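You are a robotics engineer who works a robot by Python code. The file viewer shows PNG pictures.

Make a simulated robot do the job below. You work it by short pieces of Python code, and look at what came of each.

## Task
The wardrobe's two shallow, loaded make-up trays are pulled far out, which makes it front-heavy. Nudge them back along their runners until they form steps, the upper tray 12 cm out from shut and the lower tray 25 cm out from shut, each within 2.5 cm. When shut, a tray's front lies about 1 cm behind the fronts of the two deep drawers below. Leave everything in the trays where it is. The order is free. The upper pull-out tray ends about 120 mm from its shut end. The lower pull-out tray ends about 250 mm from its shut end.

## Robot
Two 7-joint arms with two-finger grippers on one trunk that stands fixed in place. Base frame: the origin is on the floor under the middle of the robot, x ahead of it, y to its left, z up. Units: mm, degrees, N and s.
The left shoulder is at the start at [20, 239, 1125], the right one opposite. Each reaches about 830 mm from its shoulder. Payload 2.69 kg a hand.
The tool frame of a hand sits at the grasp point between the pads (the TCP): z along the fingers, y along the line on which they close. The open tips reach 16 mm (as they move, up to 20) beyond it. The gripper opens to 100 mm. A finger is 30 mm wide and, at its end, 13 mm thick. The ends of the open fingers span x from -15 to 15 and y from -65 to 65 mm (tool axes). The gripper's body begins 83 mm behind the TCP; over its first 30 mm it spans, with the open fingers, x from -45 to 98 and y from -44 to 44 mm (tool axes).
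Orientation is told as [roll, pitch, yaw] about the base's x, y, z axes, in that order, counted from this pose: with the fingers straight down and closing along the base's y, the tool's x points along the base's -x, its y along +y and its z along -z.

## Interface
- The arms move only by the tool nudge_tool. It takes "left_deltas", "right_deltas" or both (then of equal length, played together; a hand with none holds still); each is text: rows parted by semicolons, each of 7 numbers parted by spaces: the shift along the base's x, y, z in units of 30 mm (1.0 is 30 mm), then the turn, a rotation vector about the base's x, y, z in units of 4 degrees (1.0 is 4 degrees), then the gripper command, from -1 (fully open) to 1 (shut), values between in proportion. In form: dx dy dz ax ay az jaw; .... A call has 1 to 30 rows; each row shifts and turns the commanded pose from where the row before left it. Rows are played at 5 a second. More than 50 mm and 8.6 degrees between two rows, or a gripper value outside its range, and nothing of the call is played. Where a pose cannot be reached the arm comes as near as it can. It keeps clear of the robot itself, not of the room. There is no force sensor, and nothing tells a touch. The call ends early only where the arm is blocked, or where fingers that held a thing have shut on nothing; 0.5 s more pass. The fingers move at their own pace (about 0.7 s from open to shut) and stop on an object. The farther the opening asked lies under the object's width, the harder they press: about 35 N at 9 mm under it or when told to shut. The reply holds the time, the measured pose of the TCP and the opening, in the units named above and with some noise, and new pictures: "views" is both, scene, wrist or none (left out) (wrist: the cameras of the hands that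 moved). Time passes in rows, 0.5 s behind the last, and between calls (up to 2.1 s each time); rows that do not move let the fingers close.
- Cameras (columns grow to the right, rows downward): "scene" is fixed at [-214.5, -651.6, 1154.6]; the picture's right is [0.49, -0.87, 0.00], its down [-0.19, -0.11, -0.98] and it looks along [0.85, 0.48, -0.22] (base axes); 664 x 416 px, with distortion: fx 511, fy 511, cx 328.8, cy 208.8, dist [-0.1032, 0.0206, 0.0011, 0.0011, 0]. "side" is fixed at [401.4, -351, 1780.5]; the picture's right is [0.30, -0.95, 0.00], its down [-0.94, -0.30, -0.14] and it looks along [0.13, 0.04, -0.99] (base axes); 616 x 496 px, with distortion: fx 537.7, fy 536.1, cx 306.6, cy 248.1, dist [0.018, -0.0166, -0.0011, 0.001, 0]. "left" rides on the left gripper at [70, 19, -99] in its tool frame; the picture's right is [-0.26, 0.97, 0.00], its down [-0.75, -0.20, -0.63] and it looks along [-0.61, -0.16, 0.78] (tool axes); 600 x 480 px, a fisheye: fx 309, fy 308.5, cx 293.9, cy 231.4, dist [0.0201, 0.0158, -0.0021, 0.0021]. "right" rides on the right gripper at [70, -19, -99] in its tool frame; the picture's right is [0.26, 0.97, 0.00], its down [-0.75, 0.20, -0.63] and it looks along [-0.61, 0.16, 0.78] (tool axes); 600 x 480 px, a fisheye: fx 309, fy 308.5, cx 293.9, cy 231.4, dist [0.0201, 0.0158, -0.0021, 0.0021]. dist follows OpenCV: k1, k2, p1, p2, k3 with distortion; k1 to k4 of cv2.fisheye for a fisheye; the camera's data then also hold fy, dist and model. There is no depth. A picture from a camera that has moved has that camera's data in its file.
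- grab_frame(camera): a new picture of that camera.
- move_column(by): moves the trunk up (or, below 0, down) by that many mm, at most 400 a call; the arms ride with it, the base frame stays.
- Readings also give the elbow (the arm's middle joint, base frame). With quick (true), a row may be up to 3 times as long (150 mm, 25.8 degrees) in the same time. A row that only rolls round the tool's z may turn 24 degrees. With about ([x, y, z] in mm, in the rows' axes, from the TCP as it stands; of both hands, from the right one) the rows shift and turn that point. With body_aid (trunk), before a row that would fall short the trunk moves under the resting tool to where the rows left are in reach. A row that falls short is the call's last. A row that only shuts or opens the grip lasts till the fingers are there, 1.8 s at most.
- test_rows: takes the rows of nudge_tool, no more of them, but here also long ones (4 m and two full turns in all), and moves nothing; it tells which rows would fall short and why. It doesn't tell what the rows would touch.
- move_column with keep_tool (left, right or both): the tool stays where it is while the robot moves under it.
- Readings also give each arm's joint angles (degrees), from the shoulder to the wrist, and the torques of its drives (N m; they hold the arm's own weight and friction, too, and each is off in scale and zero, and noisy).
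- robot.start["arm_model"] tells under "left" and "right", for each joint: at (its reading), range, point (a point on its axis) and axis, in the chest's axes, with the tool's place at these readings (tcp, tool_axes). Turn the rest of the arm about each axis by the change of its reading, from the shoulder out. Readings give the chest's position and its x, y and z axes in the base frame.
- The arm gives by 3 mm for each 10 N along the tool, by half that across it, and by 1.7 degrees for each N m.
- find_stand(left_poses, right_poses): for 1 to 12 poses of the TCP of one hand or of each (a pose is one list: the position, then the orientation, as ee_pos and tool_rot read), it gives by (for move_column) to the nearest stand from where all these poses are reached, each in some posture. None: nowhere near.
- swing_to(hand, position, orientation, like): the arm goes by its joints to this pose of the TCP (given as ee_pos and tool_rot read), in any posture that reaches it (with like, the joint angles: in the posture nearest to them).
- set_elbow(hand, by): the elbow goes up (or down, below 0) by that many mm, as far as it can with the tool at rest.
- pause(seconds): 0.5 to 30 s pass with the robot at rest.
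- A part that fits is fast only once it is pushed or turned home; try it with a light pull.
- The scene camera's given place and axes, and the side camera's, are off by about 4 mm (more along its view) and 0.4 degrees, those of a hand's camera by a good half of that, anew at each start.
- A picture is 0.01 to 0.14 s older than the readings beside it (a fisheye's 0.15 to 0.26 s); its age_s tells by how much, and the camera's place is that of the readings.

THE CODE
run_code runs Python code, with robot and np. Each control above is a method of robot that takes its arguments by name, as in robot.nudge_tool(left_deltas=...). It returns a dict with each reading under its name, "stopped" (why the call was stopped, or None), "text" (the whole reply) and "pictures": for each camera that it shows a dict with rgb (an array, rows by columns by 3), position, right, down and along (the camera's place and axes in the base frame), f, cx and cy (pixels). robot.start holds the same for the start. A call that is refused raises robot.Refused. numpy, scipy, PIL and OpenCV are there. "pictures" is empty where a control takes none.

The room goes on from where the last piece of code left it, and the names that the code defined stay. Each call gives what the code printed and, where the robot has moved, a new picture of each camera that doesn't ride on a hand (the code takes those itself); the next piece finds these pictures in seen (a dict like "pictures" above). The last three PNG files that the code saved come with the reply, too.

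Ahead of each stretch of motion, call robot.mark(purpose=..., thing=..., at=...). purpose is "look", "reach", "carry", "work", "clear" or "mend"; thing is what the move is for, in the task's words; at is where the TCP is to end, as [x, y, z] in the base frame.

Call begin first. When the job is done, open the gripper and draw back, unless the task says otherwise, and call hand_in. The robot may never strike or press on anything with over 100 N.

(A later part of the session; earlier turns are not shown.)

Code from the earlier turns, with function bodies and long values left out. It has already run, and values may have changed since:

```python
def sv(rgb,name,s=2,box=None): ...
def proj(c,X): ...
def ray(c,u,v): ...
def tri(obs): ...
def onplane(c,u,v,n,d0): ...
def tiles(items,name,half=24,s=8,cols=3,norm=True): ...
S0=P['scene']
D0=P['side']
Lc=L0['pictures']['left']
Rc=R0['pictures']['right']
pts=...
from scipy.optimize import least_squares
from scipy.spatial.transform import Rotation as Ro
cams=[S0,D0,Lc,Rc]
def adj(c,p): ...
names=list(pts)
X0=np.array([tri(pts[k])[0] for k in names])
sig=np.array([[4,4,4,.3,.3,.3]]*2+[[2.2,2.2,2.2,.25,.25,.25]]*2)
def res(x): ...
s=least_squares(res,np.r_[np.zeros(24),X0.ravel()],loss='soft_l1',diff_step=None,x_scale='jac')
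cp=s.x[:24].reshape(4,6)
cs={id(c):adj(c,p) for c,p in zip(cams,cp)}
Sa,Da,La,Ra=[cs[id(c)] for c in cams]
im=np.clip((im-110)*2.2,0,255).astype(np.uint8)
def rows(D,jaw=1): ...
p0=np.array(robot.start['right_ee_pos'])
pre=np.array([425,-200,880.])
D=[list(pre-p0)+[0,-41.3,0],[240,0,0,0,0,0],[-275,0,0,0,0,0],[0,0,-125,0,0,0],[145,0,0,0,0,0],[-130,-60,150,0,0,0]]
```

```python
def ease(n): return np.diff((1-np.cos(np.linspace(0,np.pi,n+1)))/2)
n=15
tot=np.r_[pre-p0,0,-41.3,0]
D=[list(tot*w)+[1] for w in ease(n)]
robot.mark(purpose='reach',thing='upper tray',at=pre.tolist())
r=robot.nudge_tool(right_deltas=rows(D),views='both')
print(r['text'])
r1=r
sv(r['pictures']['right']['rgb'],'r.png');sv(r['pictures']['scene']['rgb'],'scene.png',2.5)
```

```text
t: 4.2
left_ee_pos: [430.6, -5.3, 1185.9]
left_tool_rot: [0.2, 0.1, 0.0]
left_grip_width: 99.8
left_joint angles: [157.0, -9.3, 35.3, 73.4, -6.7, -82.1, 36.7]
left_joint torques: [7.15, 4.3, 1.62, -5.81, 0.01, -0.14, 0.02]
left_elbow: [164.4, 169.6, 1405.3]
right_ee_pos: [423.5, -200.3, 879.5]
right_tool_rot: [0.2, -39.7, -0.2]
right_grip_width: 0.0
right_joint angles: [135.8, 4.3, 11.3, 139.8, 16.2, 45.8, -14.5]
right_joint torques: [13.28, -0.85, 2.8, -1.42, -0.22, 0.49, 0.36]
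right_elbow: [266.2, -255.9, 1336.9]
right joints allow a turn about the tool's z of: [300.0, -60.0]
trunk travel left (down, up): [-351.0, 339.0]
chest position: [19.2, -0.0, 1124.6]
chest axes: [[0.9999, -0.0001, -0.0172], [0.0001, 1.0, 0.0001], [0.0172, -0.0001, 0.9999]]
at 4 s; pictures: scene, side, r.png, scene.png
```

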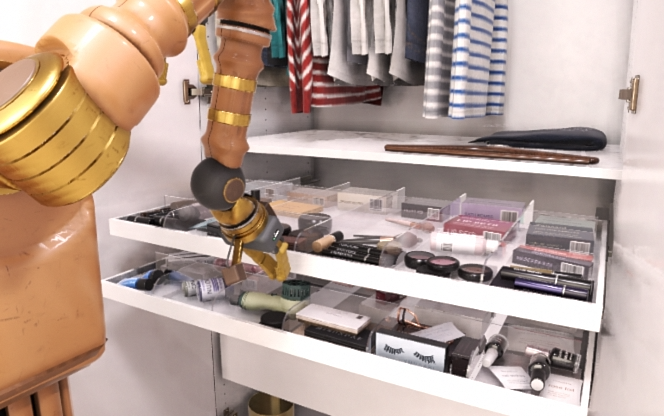

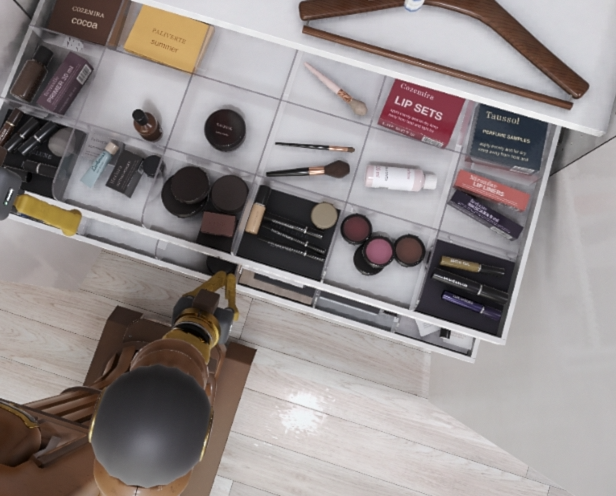

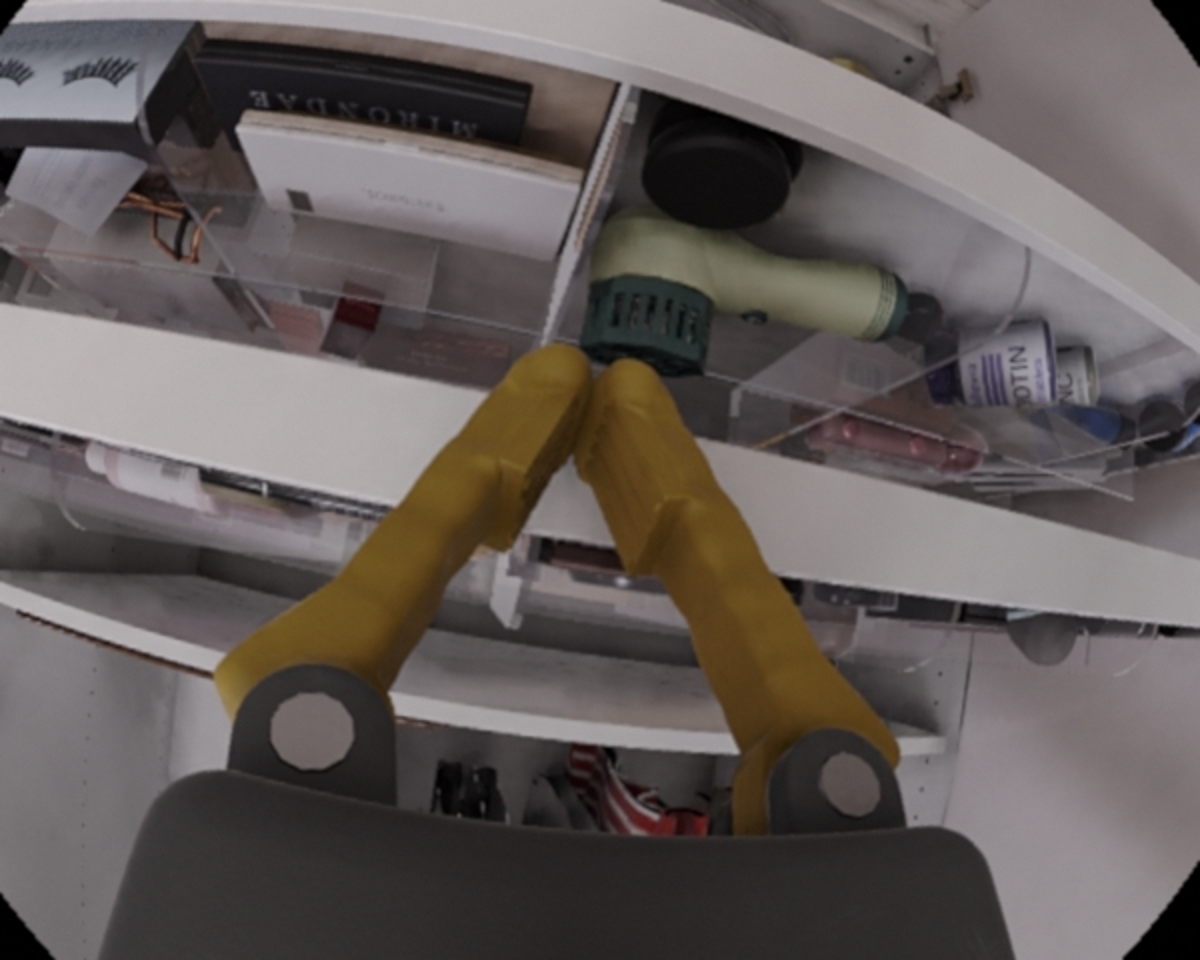

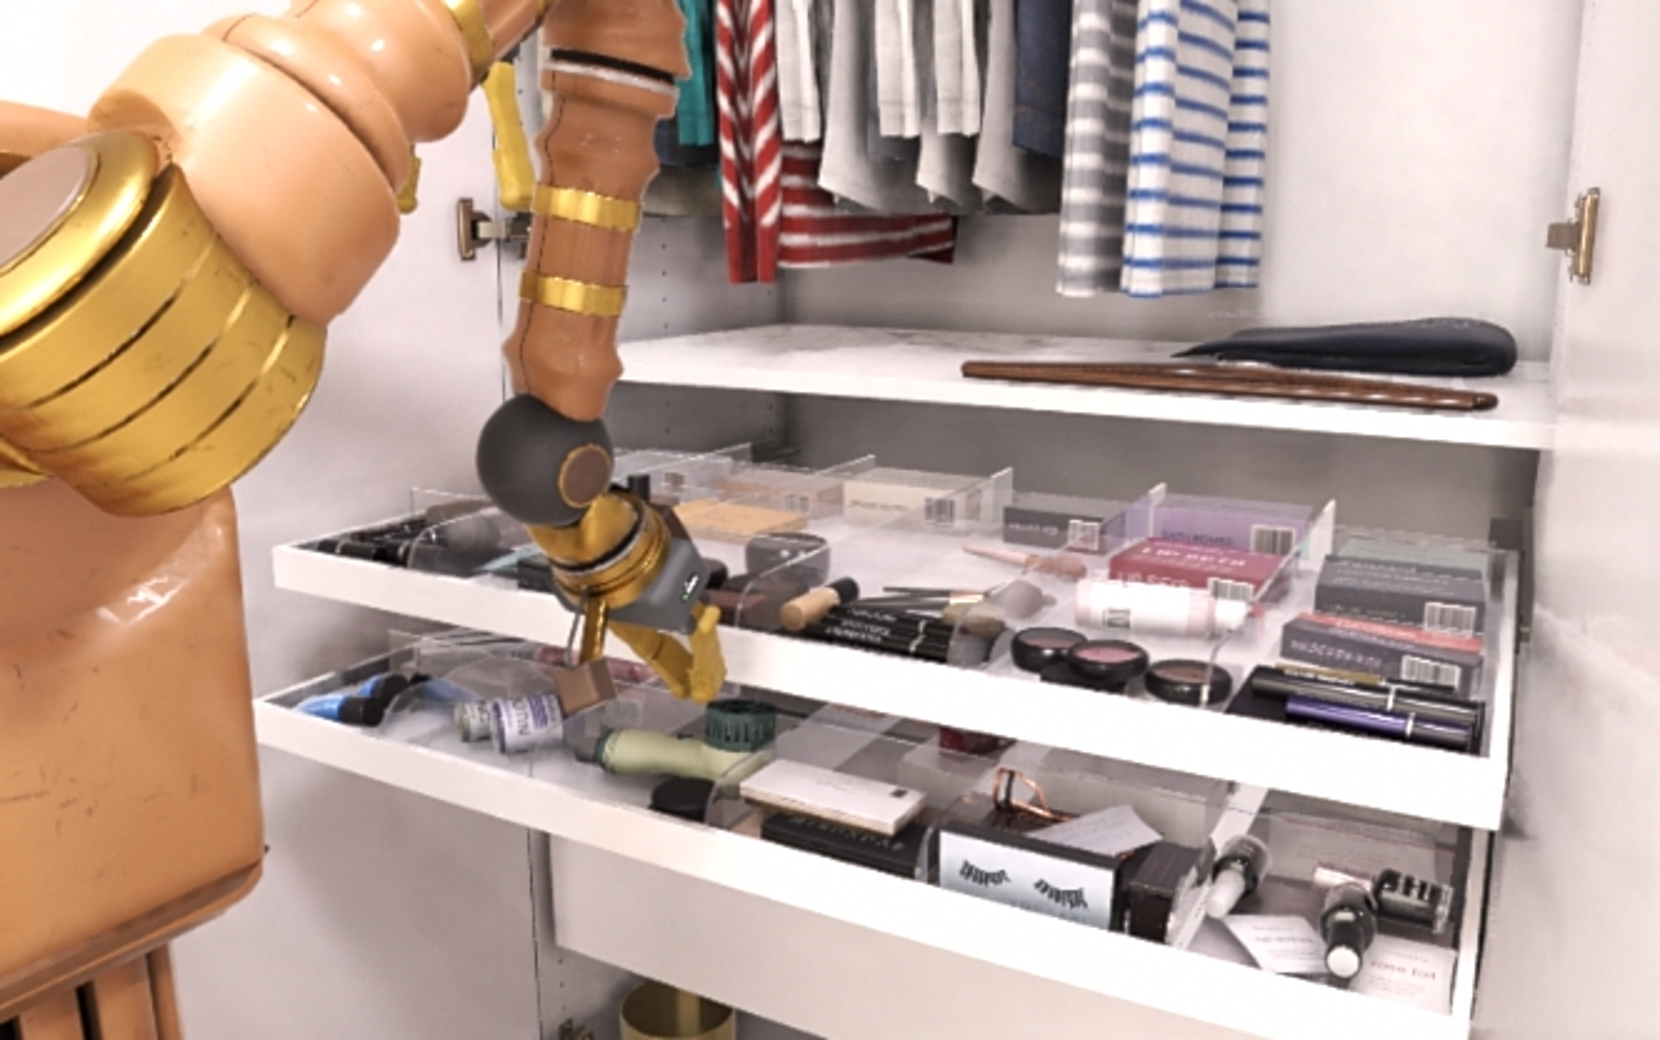

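```python
W=r['pictures']['right'];S1=adj(r['pictures']['scene'],cp[0])
for nm,(u,v) in {'U bot':(200,188),'U top':(180,250),'U bot2':(400,232),'U top2':(410,292)}.items(): print(nm,onplane(W,u,v,[1,0,0],465).round(1))
for nm,(u,v) in {'L in':(315,41),'L bot':(345,4)}.items(): print(nm,onplane(W,u,v,[1,0,0],433.5 if 'in' in nm else 424.5).round(1))
print('dryer top',tri([(W,322,179),(S1,296.5,282.5)]))
print('cam bottom',onplane(S1,226,285,[0,1,0],-205).round(1),onplane(S1,238,283,[0,1,0],-235).round(1))
print('tip',onplane(S1,281,280,[0,1,0],-208).round(1))
print('palette',tri([(W,277,130),(S1,310,304)]))
print('divider top',tri([(W,566,249),(S1,156,252)]))
```

```text
U bot [ 465.  -244.2  861.8]
U top [ 465.  -247.1  896.5]
U bot2 [ 465.  -125.9  862.5]
U top2 [ 465.  -114.7  897.4]
L in [ 433.5 -201.2  769.7]
L bot [ 424.5 -188.4  737. ]
dryer top (array([ 539.9, -160.9,  808.4]), [[0.3, -1.5], [0.1, -0.7]])
cam bottom [ 292.3 -205.   893.2] [ 282.1 -235.   905.4]
tip [ 421.2 -208.   859.4]
palette (array([ 513.3, -207.1,  786.4]), [[1.2, -3.2], [0.5, -1.4]])
divider top (array([570.6, 247.7, 794.4]), [[0.3, -0.7], [0.2, -0.5]])
at 4 s; pictures: none, as the robot has not moved
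```

```python
b=tri([(Sa,255,190.5),(Da,138,115)]);print('bottle top',b)
assert b[0][2]<1000
def pushprof(L,vmax=12):
    head=[3,5,5,5,5,5,7,9,11]; tail=[10,8,6,4,3,1.5]
    m=L-sum(head)-sum(tail); k=int(np.ceil(m/vmax))
    return head+[m/k]*k+tail
cmd=pre.copy()
robot.mark(purpose='work',thing='upper tray',at=[666,-200,881])
pr=pushprof(241)
r=robot.nudge_tool(right_deltas=rows([[d,0,(1/3 if i<3 else 0),0,0,0] for i,d in enumerate(pr)]),views='both')
cmd+= [241,0,1]
print(r['text']);r2=r
sv(r['pictures']['right']['rgb'],'r.png');sv(r['pictures']['scene']['rgb'],'scene.png',2.5);sv(r['pictures']['side']['rgb'],'side.png',2.5)
```

```text
bottle top (array([636.2,   5.1, 950.5]), [[-0.5, -0.1], [0.7, -0.2]])
t: 10.4
left_ee_pos: [430.3, -5.3, 1186.0]
left_tool_rot: [0.2, 0.1, 0.0]
left_grip_width: 99.8
left_joint angles: [157.0, -9.3, 35.3, 73.4, -6.7, -82.1, 36.7]
left_joint torques: [7.09, 4.15, 1.47, -5.91, 0.01, -0.16, -0.01]
left_elbow: [164.4, 169.6, 1405.3]
right_ee_pos: [662.2, -199.5, 879.1]
right_tool_rot: [0.2, -39.8, -0.1]
right_grip_width: 0.0
right_joint angles: [121.1, -5.3, 0.7, 83.7, 23.6, 3.7, -18.3]
right_joint torques: [18.43, -1.12, 1.1, -7.62, 0.08, 0.7, 0.38]
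right_elbow: [310.1, -209.8, 1265.0]
right joints allow a turn about the tool's z of: [280.0, -240.0]
trunk travel left (down, up): [-351.0, 339.0]
chest position: [19.0, 0.1, 1124.6]
chest axes: [[0.9999, 0.0, -0.017], [0.0, 1.0, 0.0], [0.017, 0.0, 0.9999]]
Traceback (most recent call last):
  File "code8", line 14, in <module>
    sv(r['pictures']['right']['rgb'],'r.png');sv(r['pictures']['scene']['rgb'],'scene.png',2.5);sv(r['pictures']['side']['rgb'],'side.png',2.5)
                                                                                                   ~~~~~~~~~~~~~^^^^^^^^
KeyError: 'side'
at 10 s; pictures: scene, side, r.png, scene.png
```

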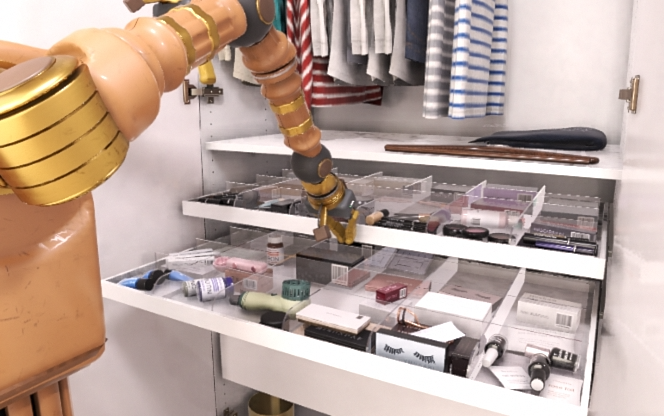

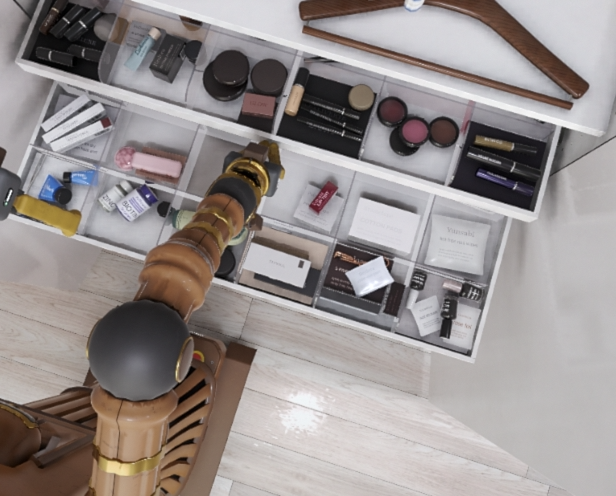

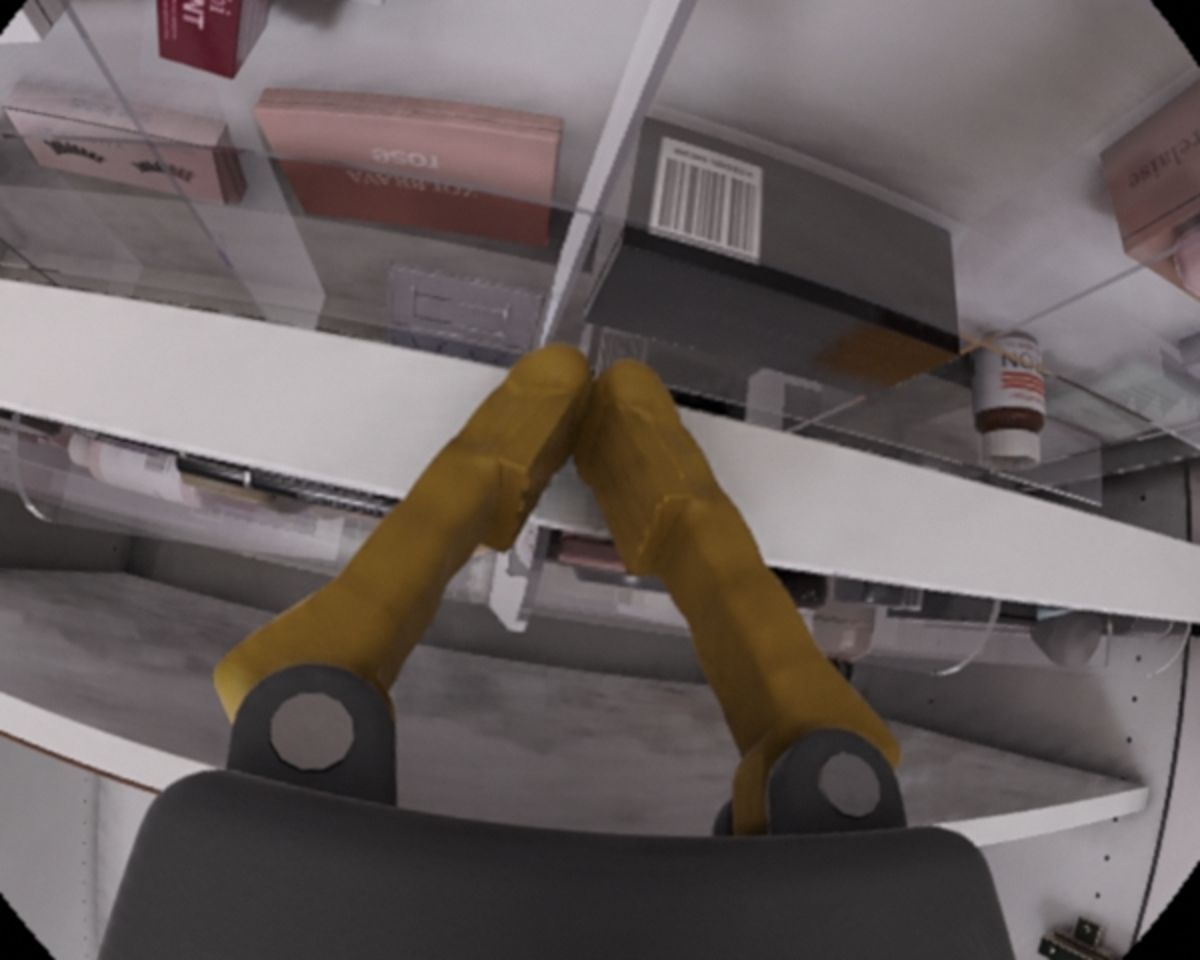

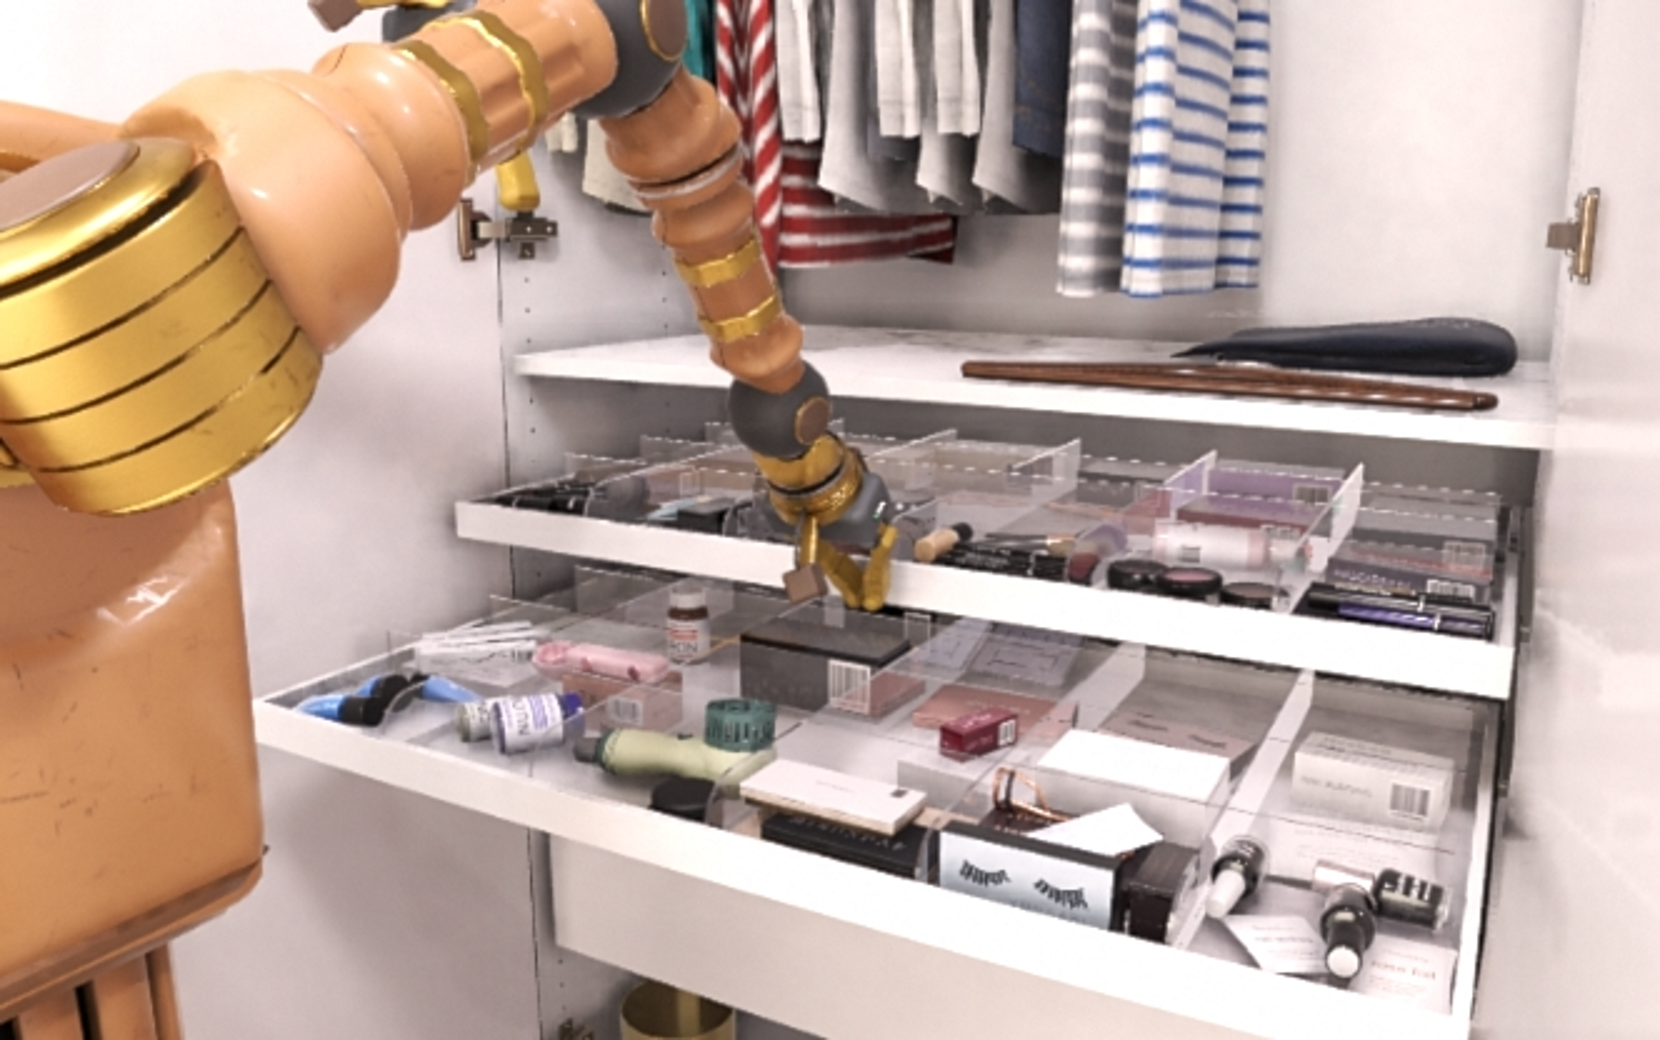

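```python
S2=seen['scene'];D2=seen['side'];L2=robot.grab_frame(camera='left')['pictures']['left']
tiles([(S2,186,208),(S2,600,268),(D2,533,214),(D2,24,62)],'a.png',cols=4)
sv(L2['rgb'],'l.png')
print(onplane(Sa,182,201.5,[0,1,0],268),onplane(Da,533,212,[0,0,1],892),onplane(Da,21,58,[0,0,1],893))
print('iron bottle top',tri([(Sa,274.5,235),(r2['pictures']['right'],505.5,233)]))
```

```text
[682.56091918 268.         890.71747491] [ 692.14995078 -656.97955091  892.        ] [687.46228368 260.2598977  893.        ]
iron bottle top (array([780.8,  58.3, 811.1]), [[-0.0, -0.3], [0.1, -0.8]])
at 10 s; pictures: a.png, l.png
```

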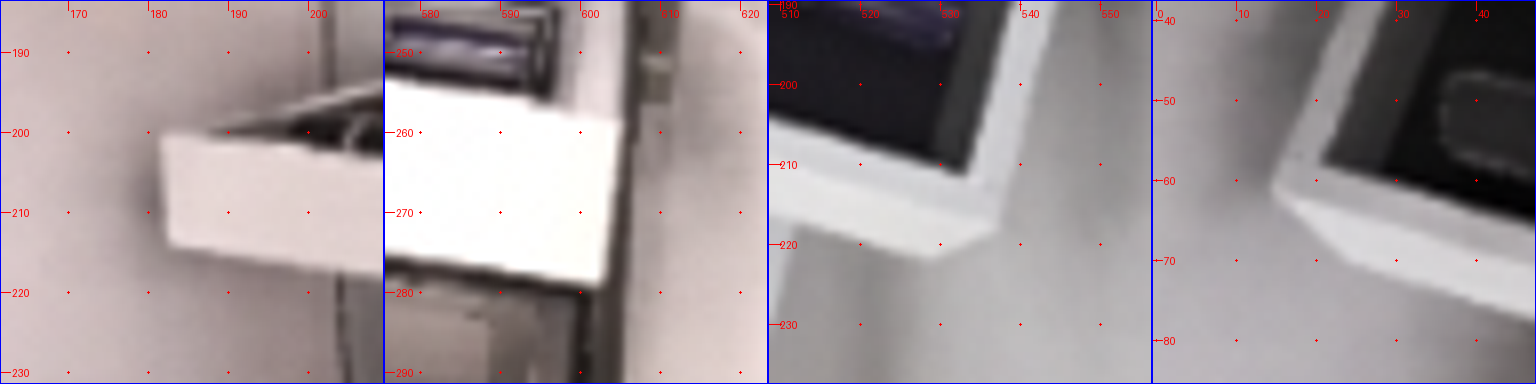

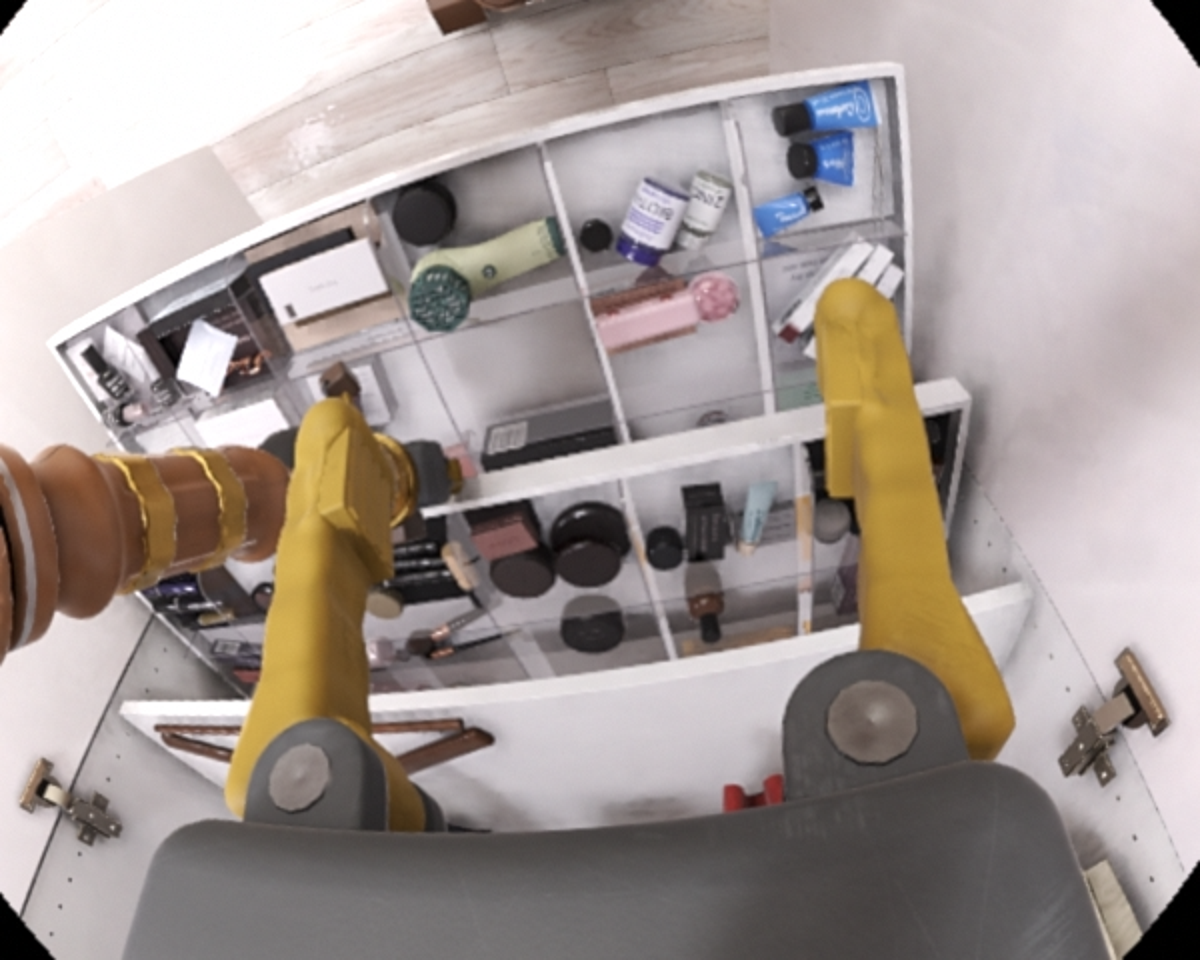

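```python
def bez(Ps,n):
    Ps=np.array(Ps,float);t=np.linspace(0,1,400)[:,None]
    C=(1-t)**3*Ps[0]+3*t*(1-t)**2*Ps[1]+3*t*t*(1-t)*Ps[2]+t**3*Ps[3]
    s=np.r_[0,np.cumsum(np.linalg.norm(np.diff(C,axis=0),axis=1))]
    q=np.r_[0,np.cumsum(ease(n))]*s[-1]
    return np.array([np.interp(q,s,C[:,i]) for i in range(3)]).T
pre2=np.array([387,-200,756.])
C=bez([cmd,[430,-200,883],[380,-200,885],pre2],16)
print(C.round(0))
D=[list(d)+[0,0,0] for d in np.diff(C,axis=0)]
t=robot.test_rows(right_deltas=rows(D))['text'];print(t)
if t.startswith('every row is in reach'):
    robot.mark(purpose='reach',thing='lower tray',at=pre2.tolist())
    r=robot.nudge_tool(right_deltas=rows(D),views='wrist');r3=r;cmd=pre2.copy()
    print(r['text'])
    W3=robot.grab_frame(camera='right')['pictures']['right']
    sv(W3['rgb'],'r.png',2.5)
```

```text
[[ 666. -200.  881.]
 [ 663. -200.  881.]
 [ 652. -200.  881.]
 [ 635. -200.  881.]
 [ 613. -200.  881.]
 [ 585. -200.  881.]
 [ 554. -200.  881.]
 [ 519. -200.  880.]
 [ 484. -200.  878.]
 [ 449. -200.  872.]
 [ 418. -200.  859.]
 [ 397. -200.  835.]
 [ 389. -200.  809.]
 [ 387. -200.  787.]
 [ 386. -200.  770.]
 [ 387. -200.  759.]
 [ 387. -200.  756.]]
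every row is in reach
t: 13.9
left_ee_pos: [430.6, -5.3, 1186.0]
left_tool_rot: [0.2, 0.1, 0.0]
left_grip_width: 99.8
left_joint angles: [157.0, -9.3, 35.3, 73.3, -6.7, -82.2, 36.7]
left_joint torques: [7.01, 4.09, 1.79, -5.86, 0.04, -0.17, -0.01]
left_elbow: [164.4, 169.6, 1405.3]
right_ee_pos: [384.0, -198.4, 754.6]
right_tool_rot: [0.2, -40.1, -0.1]
right_grip_width: 0.0
right_joint angles: [107.5, 3.7, 10.4, 132.9, 8.5, 66.8, -10.9]
right_joint torques: [13.31, -2.05, 2.86, 0.61, -0.18, 0.39, 0.34]
right_elbow: [334.9, -254.6, 1192.8]
right joints allow a turn about the tool's z of: [300.0, -50.0]
trunk travel left (down, up): [-351.0, 339.0]
chest position: [19.2, 0.1, 1124.1]
chest axes: [[0.9999, 0.0, -0.0173], [0.0, 1.0, 0.0], [0.0173, 0.0, 0.9999]]
at 14 s; pictures: scene, side, r.png
```

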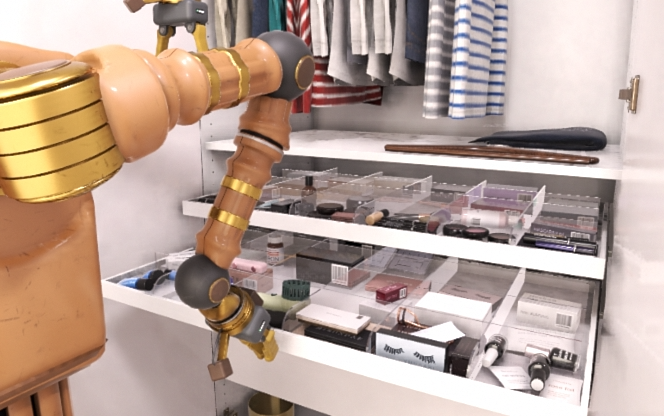

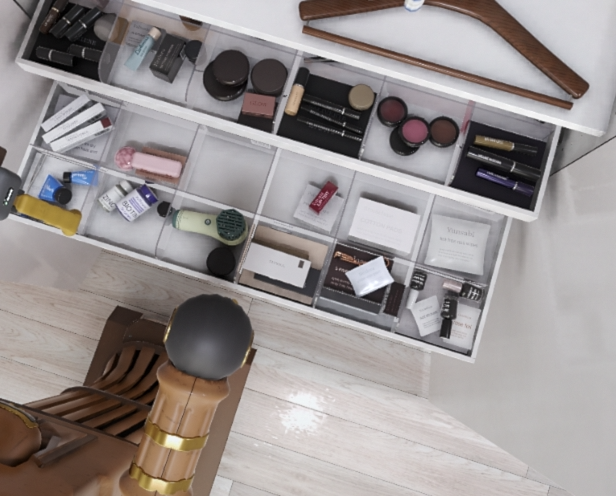

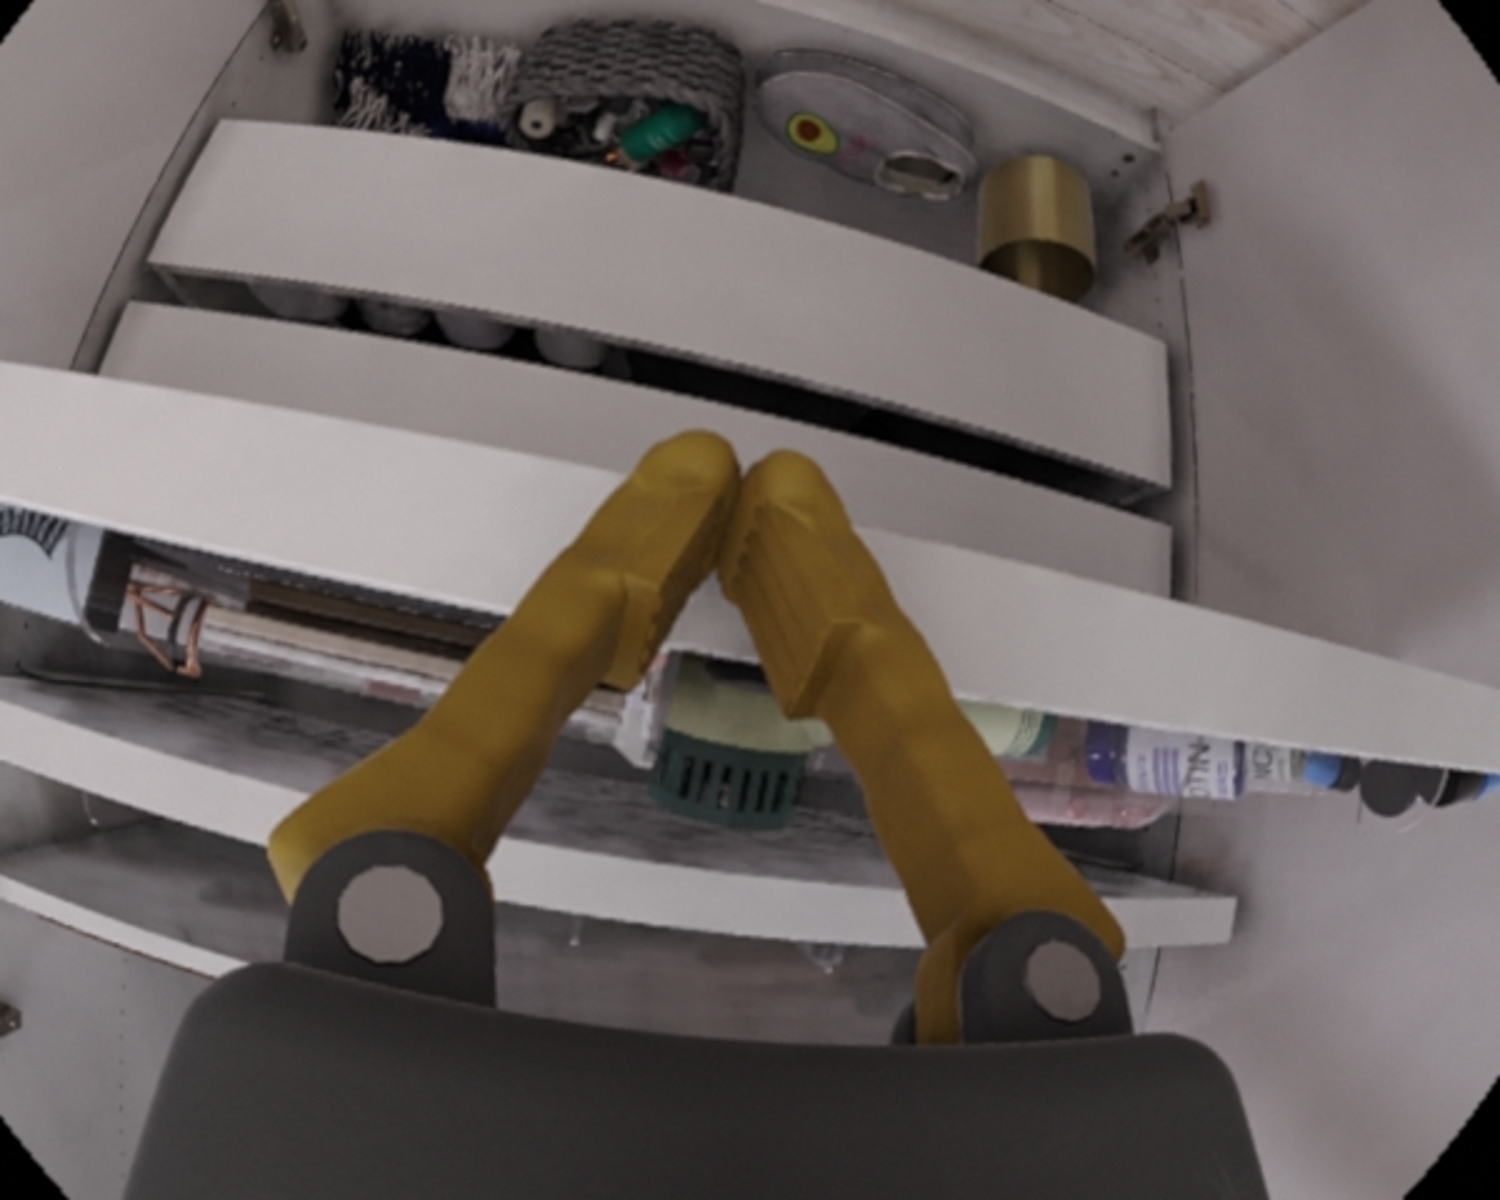

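```python
tiles([(W3,466,137),(W3,468,202),(W3,88,48),(W3,56,112),(W3,490,368)],'a.png',cols=3)
def adjhand(W,ref,p):
    R0=np.array([ref['right'],ref['down'],ref['along']]).T;R1=np.array([W['right'],W['down'],W['along']]).T
    T=R1@R0.T
    return adj(W,np.r_[T@p[:3],T@p[3:]])
W3a=adjhand(W3,Rc,cp[3])
for Wx in (W3,W3a):
    print(tri([(Wx,466,136.5),(Sa,222,377.3)]))
    print('upper',tri([(Wx,492,376.5),(Sa,181.3,200.5)]))
    for x in (785,795,805):
        print(x,[onplane(Wx,u,v,[1,0,0],x).round(0)[1:].tolist() for u,v in [(466,136.5),(87.5,47.5),(468.5,195.5),(59,104.5),(468.5,210.5),(51.5,120)]])
```

```text
(array([816.9, 286.7, 327.9]), [[0.7, -0.0], [0.6, -0.0]])
upper (array([683.5, 268.7, 893.4]), [[0.9, -0.0], [0.7, -0.1]])
785 [[255.0, 355.0], [-659.0, 359.0], [256.0, 513.0], [-656.0, 513.0], [256.0, 549.0], [-657.0, 551.0]]
795 [[264.0, 347.0], [-668.0, 351.0], [265.0, 507.0], [-664.0, 508.0], [265.0, 545.0], [-665.0, 546.0]]
805 [[274.0, 339.0], [-676.0, 342.0], [274.0, 502.0], [-672.0, 503.0], [274.0, 540.0], [-674.0, 542.0]]
(array([792.1, 268. , 346.6]), [[-0.4, -0.1], [-0.3, -0.1]])
upper (array([676.9, 264.7, 894.6]), [[-0.1, 0.0], [-0.1, 0.0]])
785 [[263.0, 352.0], [-658.0, 357.0], [263.0, 512.0], [-654.0, 512.0], [263.0, 548.0], [-656.0, 550.0]]
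795 [[272.0, 344.0], [-666.0, 349.0], [272.0, 506.0], [-663.0, 507.0], [272.0, 544.0], [-664.0, 545.0]]
805 [[281.0, 336.0], [-675.0, 341.0], [281.0, 501.0], [-671.0, 502.0], [281.0, 539.0], [-673.0, 541.0]]
at 14 s; pictures: a.png
```

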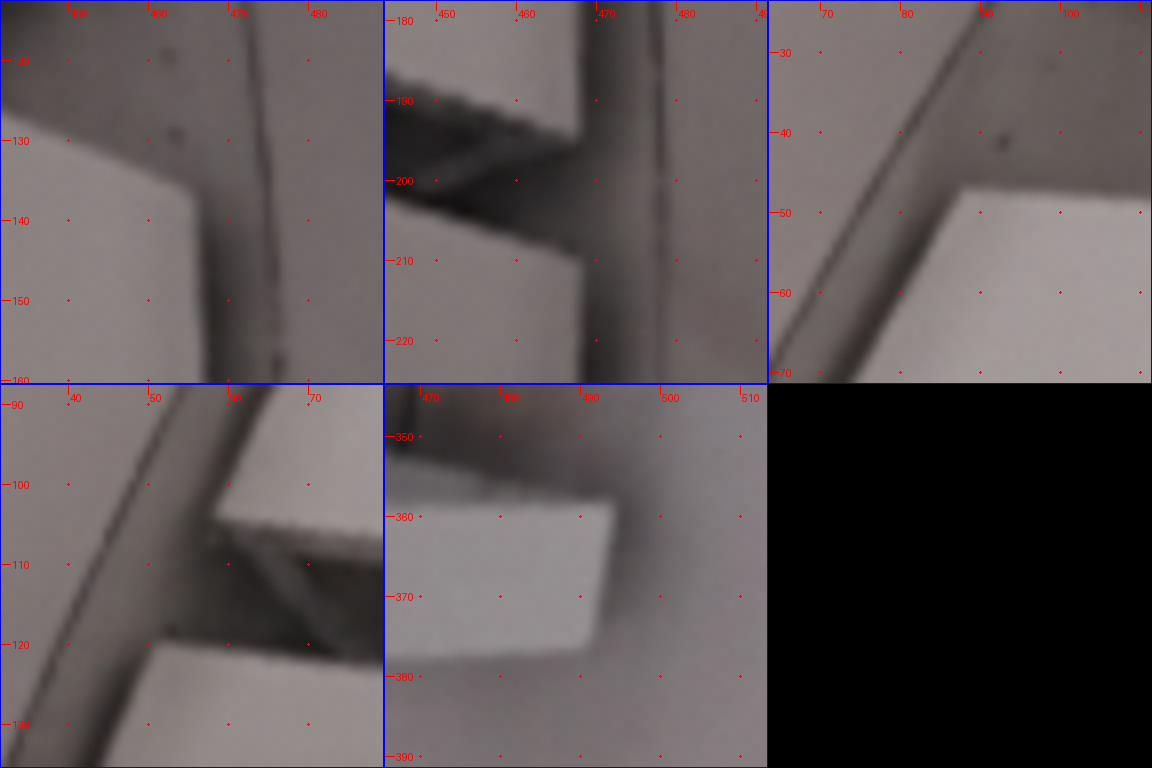

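```python
robot.mark(purpose='work',thing='lower tray',at=[539,-200,756])
pr=pushprof(152)
r=robot.nudge_tool(right_deltas=rows([[d,0,0,0,0,0] for d in pr]),views='wrist');r4=r
cmd+=[152,0,0]
print(r['text'])
S4=robot.grab_frame(camera='scene')['pictures']['scene'];D4=robot.grab_frame(camera='side')['pictures']['side']
a=proj(Sa,[555,267,768])[0];b=proj(Da,[565,-658.4,765.5])[0];c=proj(Da,[563,258,766])[0];d=proj(Da,[692,-658,892])[0]
print(a,b,c,d)
tiles([(S4,*a),(D4,*b),(D4,*c),(D4,*d)],'a.png',cols=4)
sv(D4['rgb'],'side.png',2.5)
```

```text
t: 18.4
left_ee_pos: [430.5, -5.3, 1186.0]
left_tool_rot: [0.2, 0.1, 0.0]
left_grip_width: 99.8
left_joint angles: [157.0, -9.3, 35.3, 73.2, -6.7, -82.3, 36.7]
left_joint torques: [7.05, 4.22, 1.42, -5.9, 0.05, -0.15, 0.01]
left_elbow: [166.5, 169.9, 1406.1]
right_ee_pos: [535.7, -200.9, 754.1]
right_tool_rot: [0.2, -39.9, -0.1]
right_grip_width: 0.0
right_joint angles: [110.3, 3.0, 9.4, 105.5, 12.6, 36.8, -16.3]
right_joint torques: [17.79, -1.58, 3.12, -4.83, -0.31, 0.9, 0.31]
right_elbow: [334.6, -253.3, 1206.3]
right joints allow a turn about the tool's z of: [310.0, -70.0]
trunk travel left (down, up): [-351.0, 339.0]
chest position: [19.2, -0.0, 1123.7]
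chest axes: [[0.9999, 0.0, -0.0172], [0.0, 1.0, 0.0], [0.0172, 0.0, 0.9999]]
[146.2267729  262.75173837] [488.61230147 289.29052608] [ 32.66930651 147.62432973] [533.56118605 212.25836315]
at 19 s; pictures: scene, side, a.png, side.png
```

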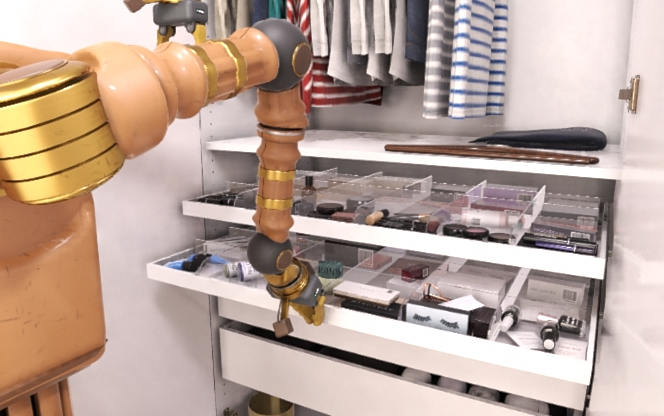

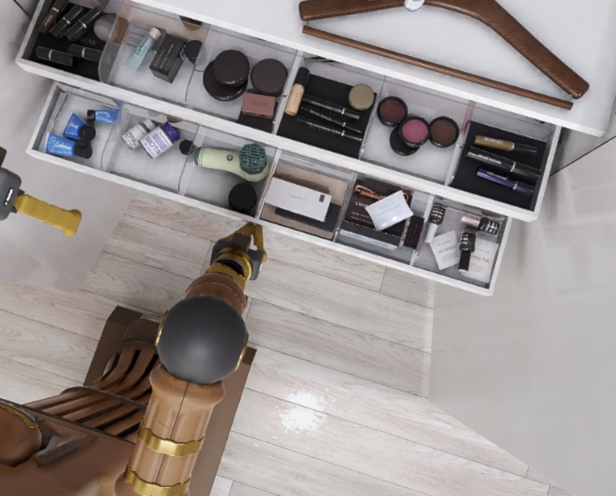

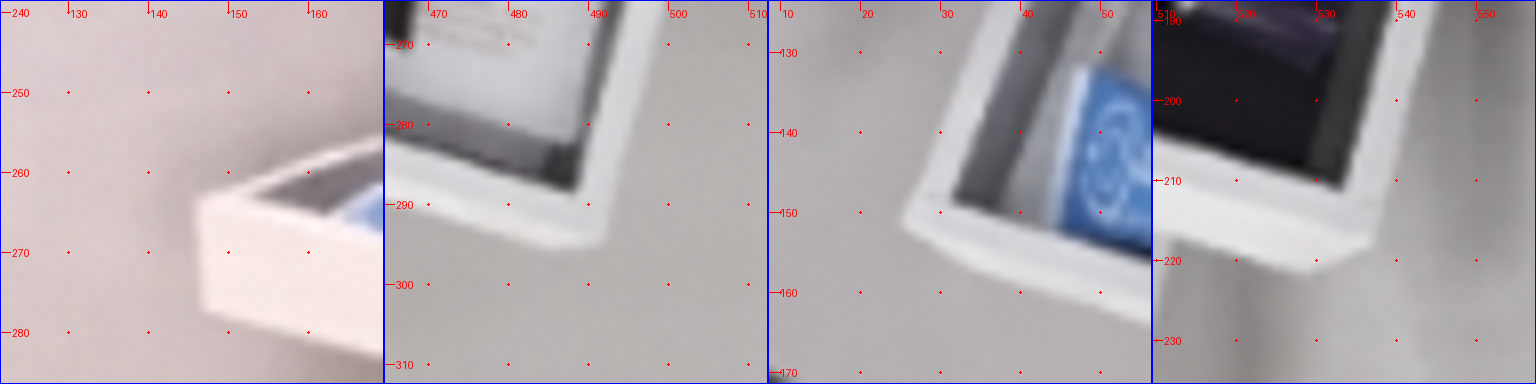

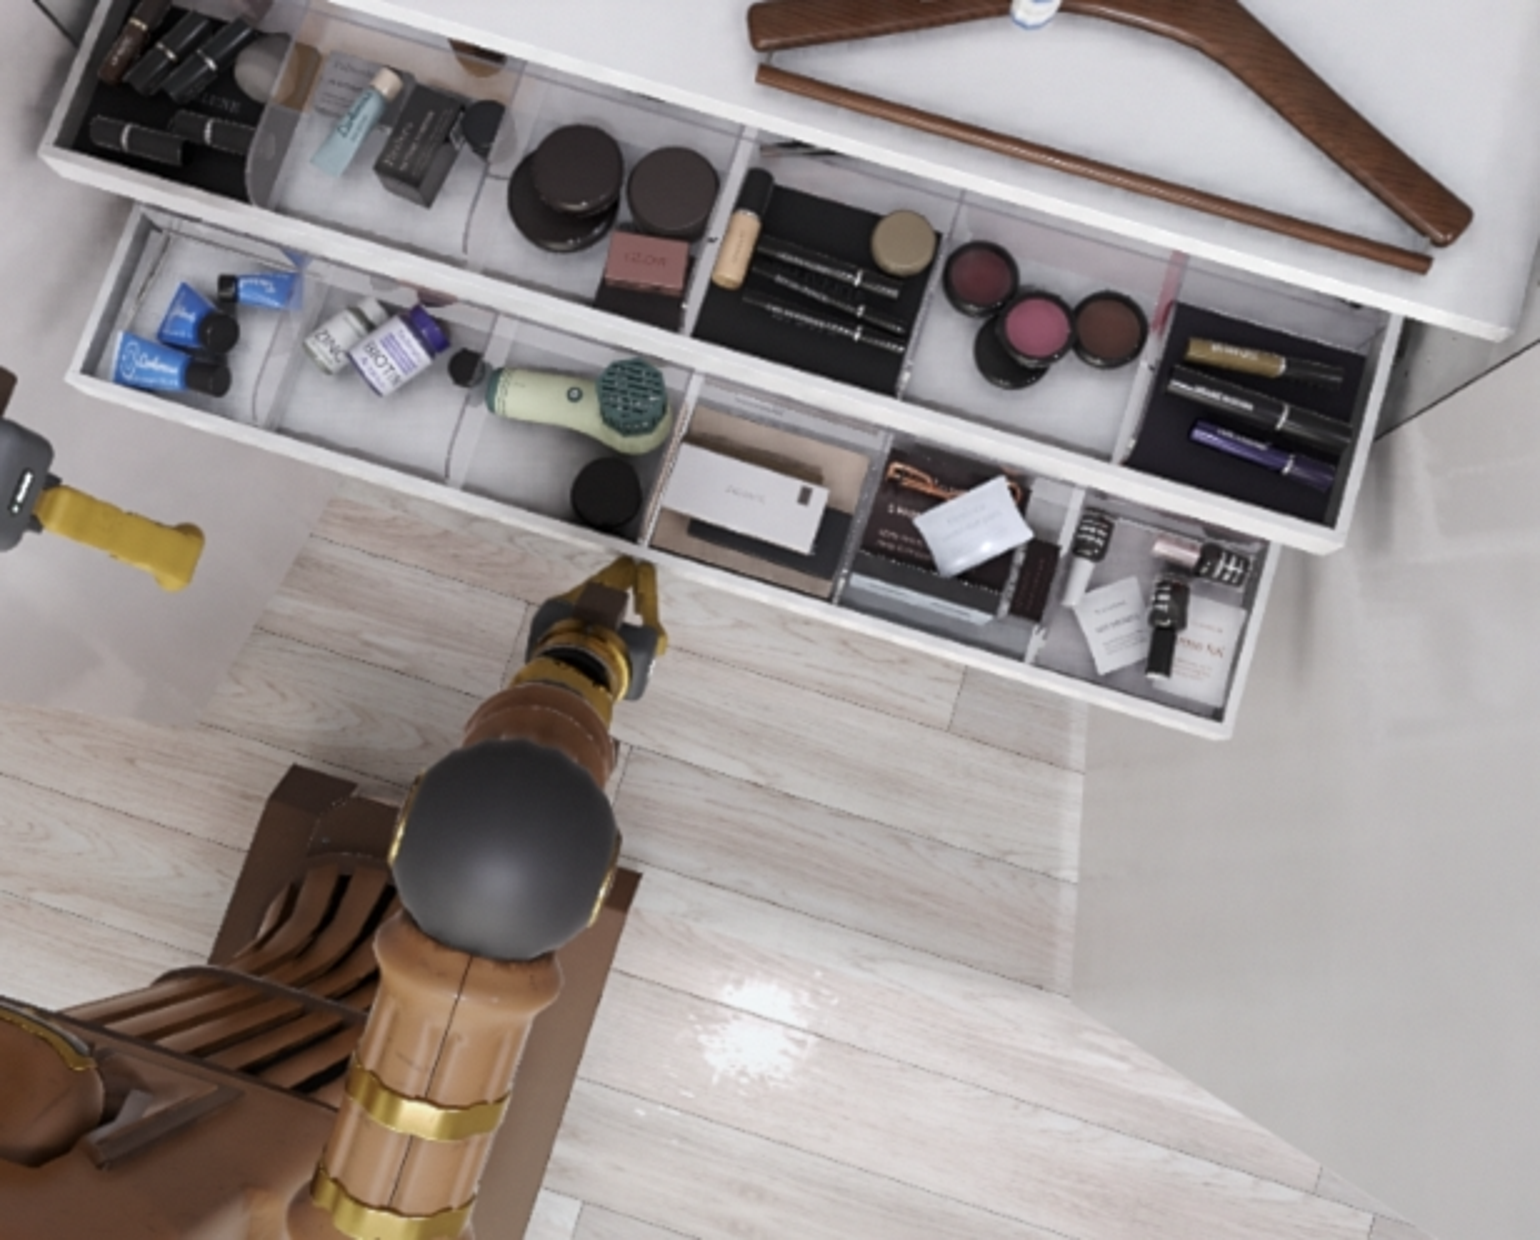

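```python
end=cmd+[-125,0,35]
robot.mark(purpose='clear',thing='lower tray',at=end.tolist())
jaw=[1,1,1,0.3,-0.4,-1,-1,-1]
D=[list((end-cmd)*w)+[0,0,0,j] for w,j in zip(ease(8),jaw)]
r=robot.nudge_tool(right_deltas=rows(D));print(r['text'])
S5=robot.grab_frame(camera='scene')['pictures']['scene'];D5=robot.grab_frame(camera='side')['pictures']['side']
tiles([(S5,*a),(D5,*b),(S5,186,208),(D5,*d)],'a.png',cols=4)
sv(S5['rgb'],'scene.png',2.5)
sv(robot.grab_frame(camera='right')['pictures']['right']['rgb'][::-1,::-1].copy(),'r.png',2.5)
```

```text
t: 20.9
left_ee_pos: [430.6, -5.3, 1185.9]
left_tool_rot: [0.2, 0.1, 0.0]
left_grip_width: 99.8
left_joint angles: [157.0, -9.3, 35.3, 73.2, -6.7, -82.3, 36.7]
left_joint torques: [7.43, 4.27, 1.63, -5.58, 0.01, -0.12, -0.01]
left_elbow: [166.5, 169.9, 1406.1]
right_ee_pos: [410.5, -199.8, 791.0]
right_tool_rot: [0.5, -39.9, -0.2]
right_grip_width: 100.2
right_joint angles: [116.1, 4.4, 10.6, 133.5, 10.3, 58.8, -12.2]
right_joint torques: [13.49, -1.02, 2.75, 0.38, -0.2, 0.5, 0.38]
right_elbow: [323.3, -254.3, 1238.5]
right joints allow a turn about the tool's z of: [300.0, -50.0]
trunk travel left (down, up): [-351.0, 339.0]
chest position: [19.2, 0.1, 1123.7]
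chest axes: [[0.9999, 0.0, -0.0173], [0.0, 1.0, 0.0], [0.0173, 0.0, 0.9999]]
at 21 s; pictures: scene, side, a.png, scene.png, r.png
```

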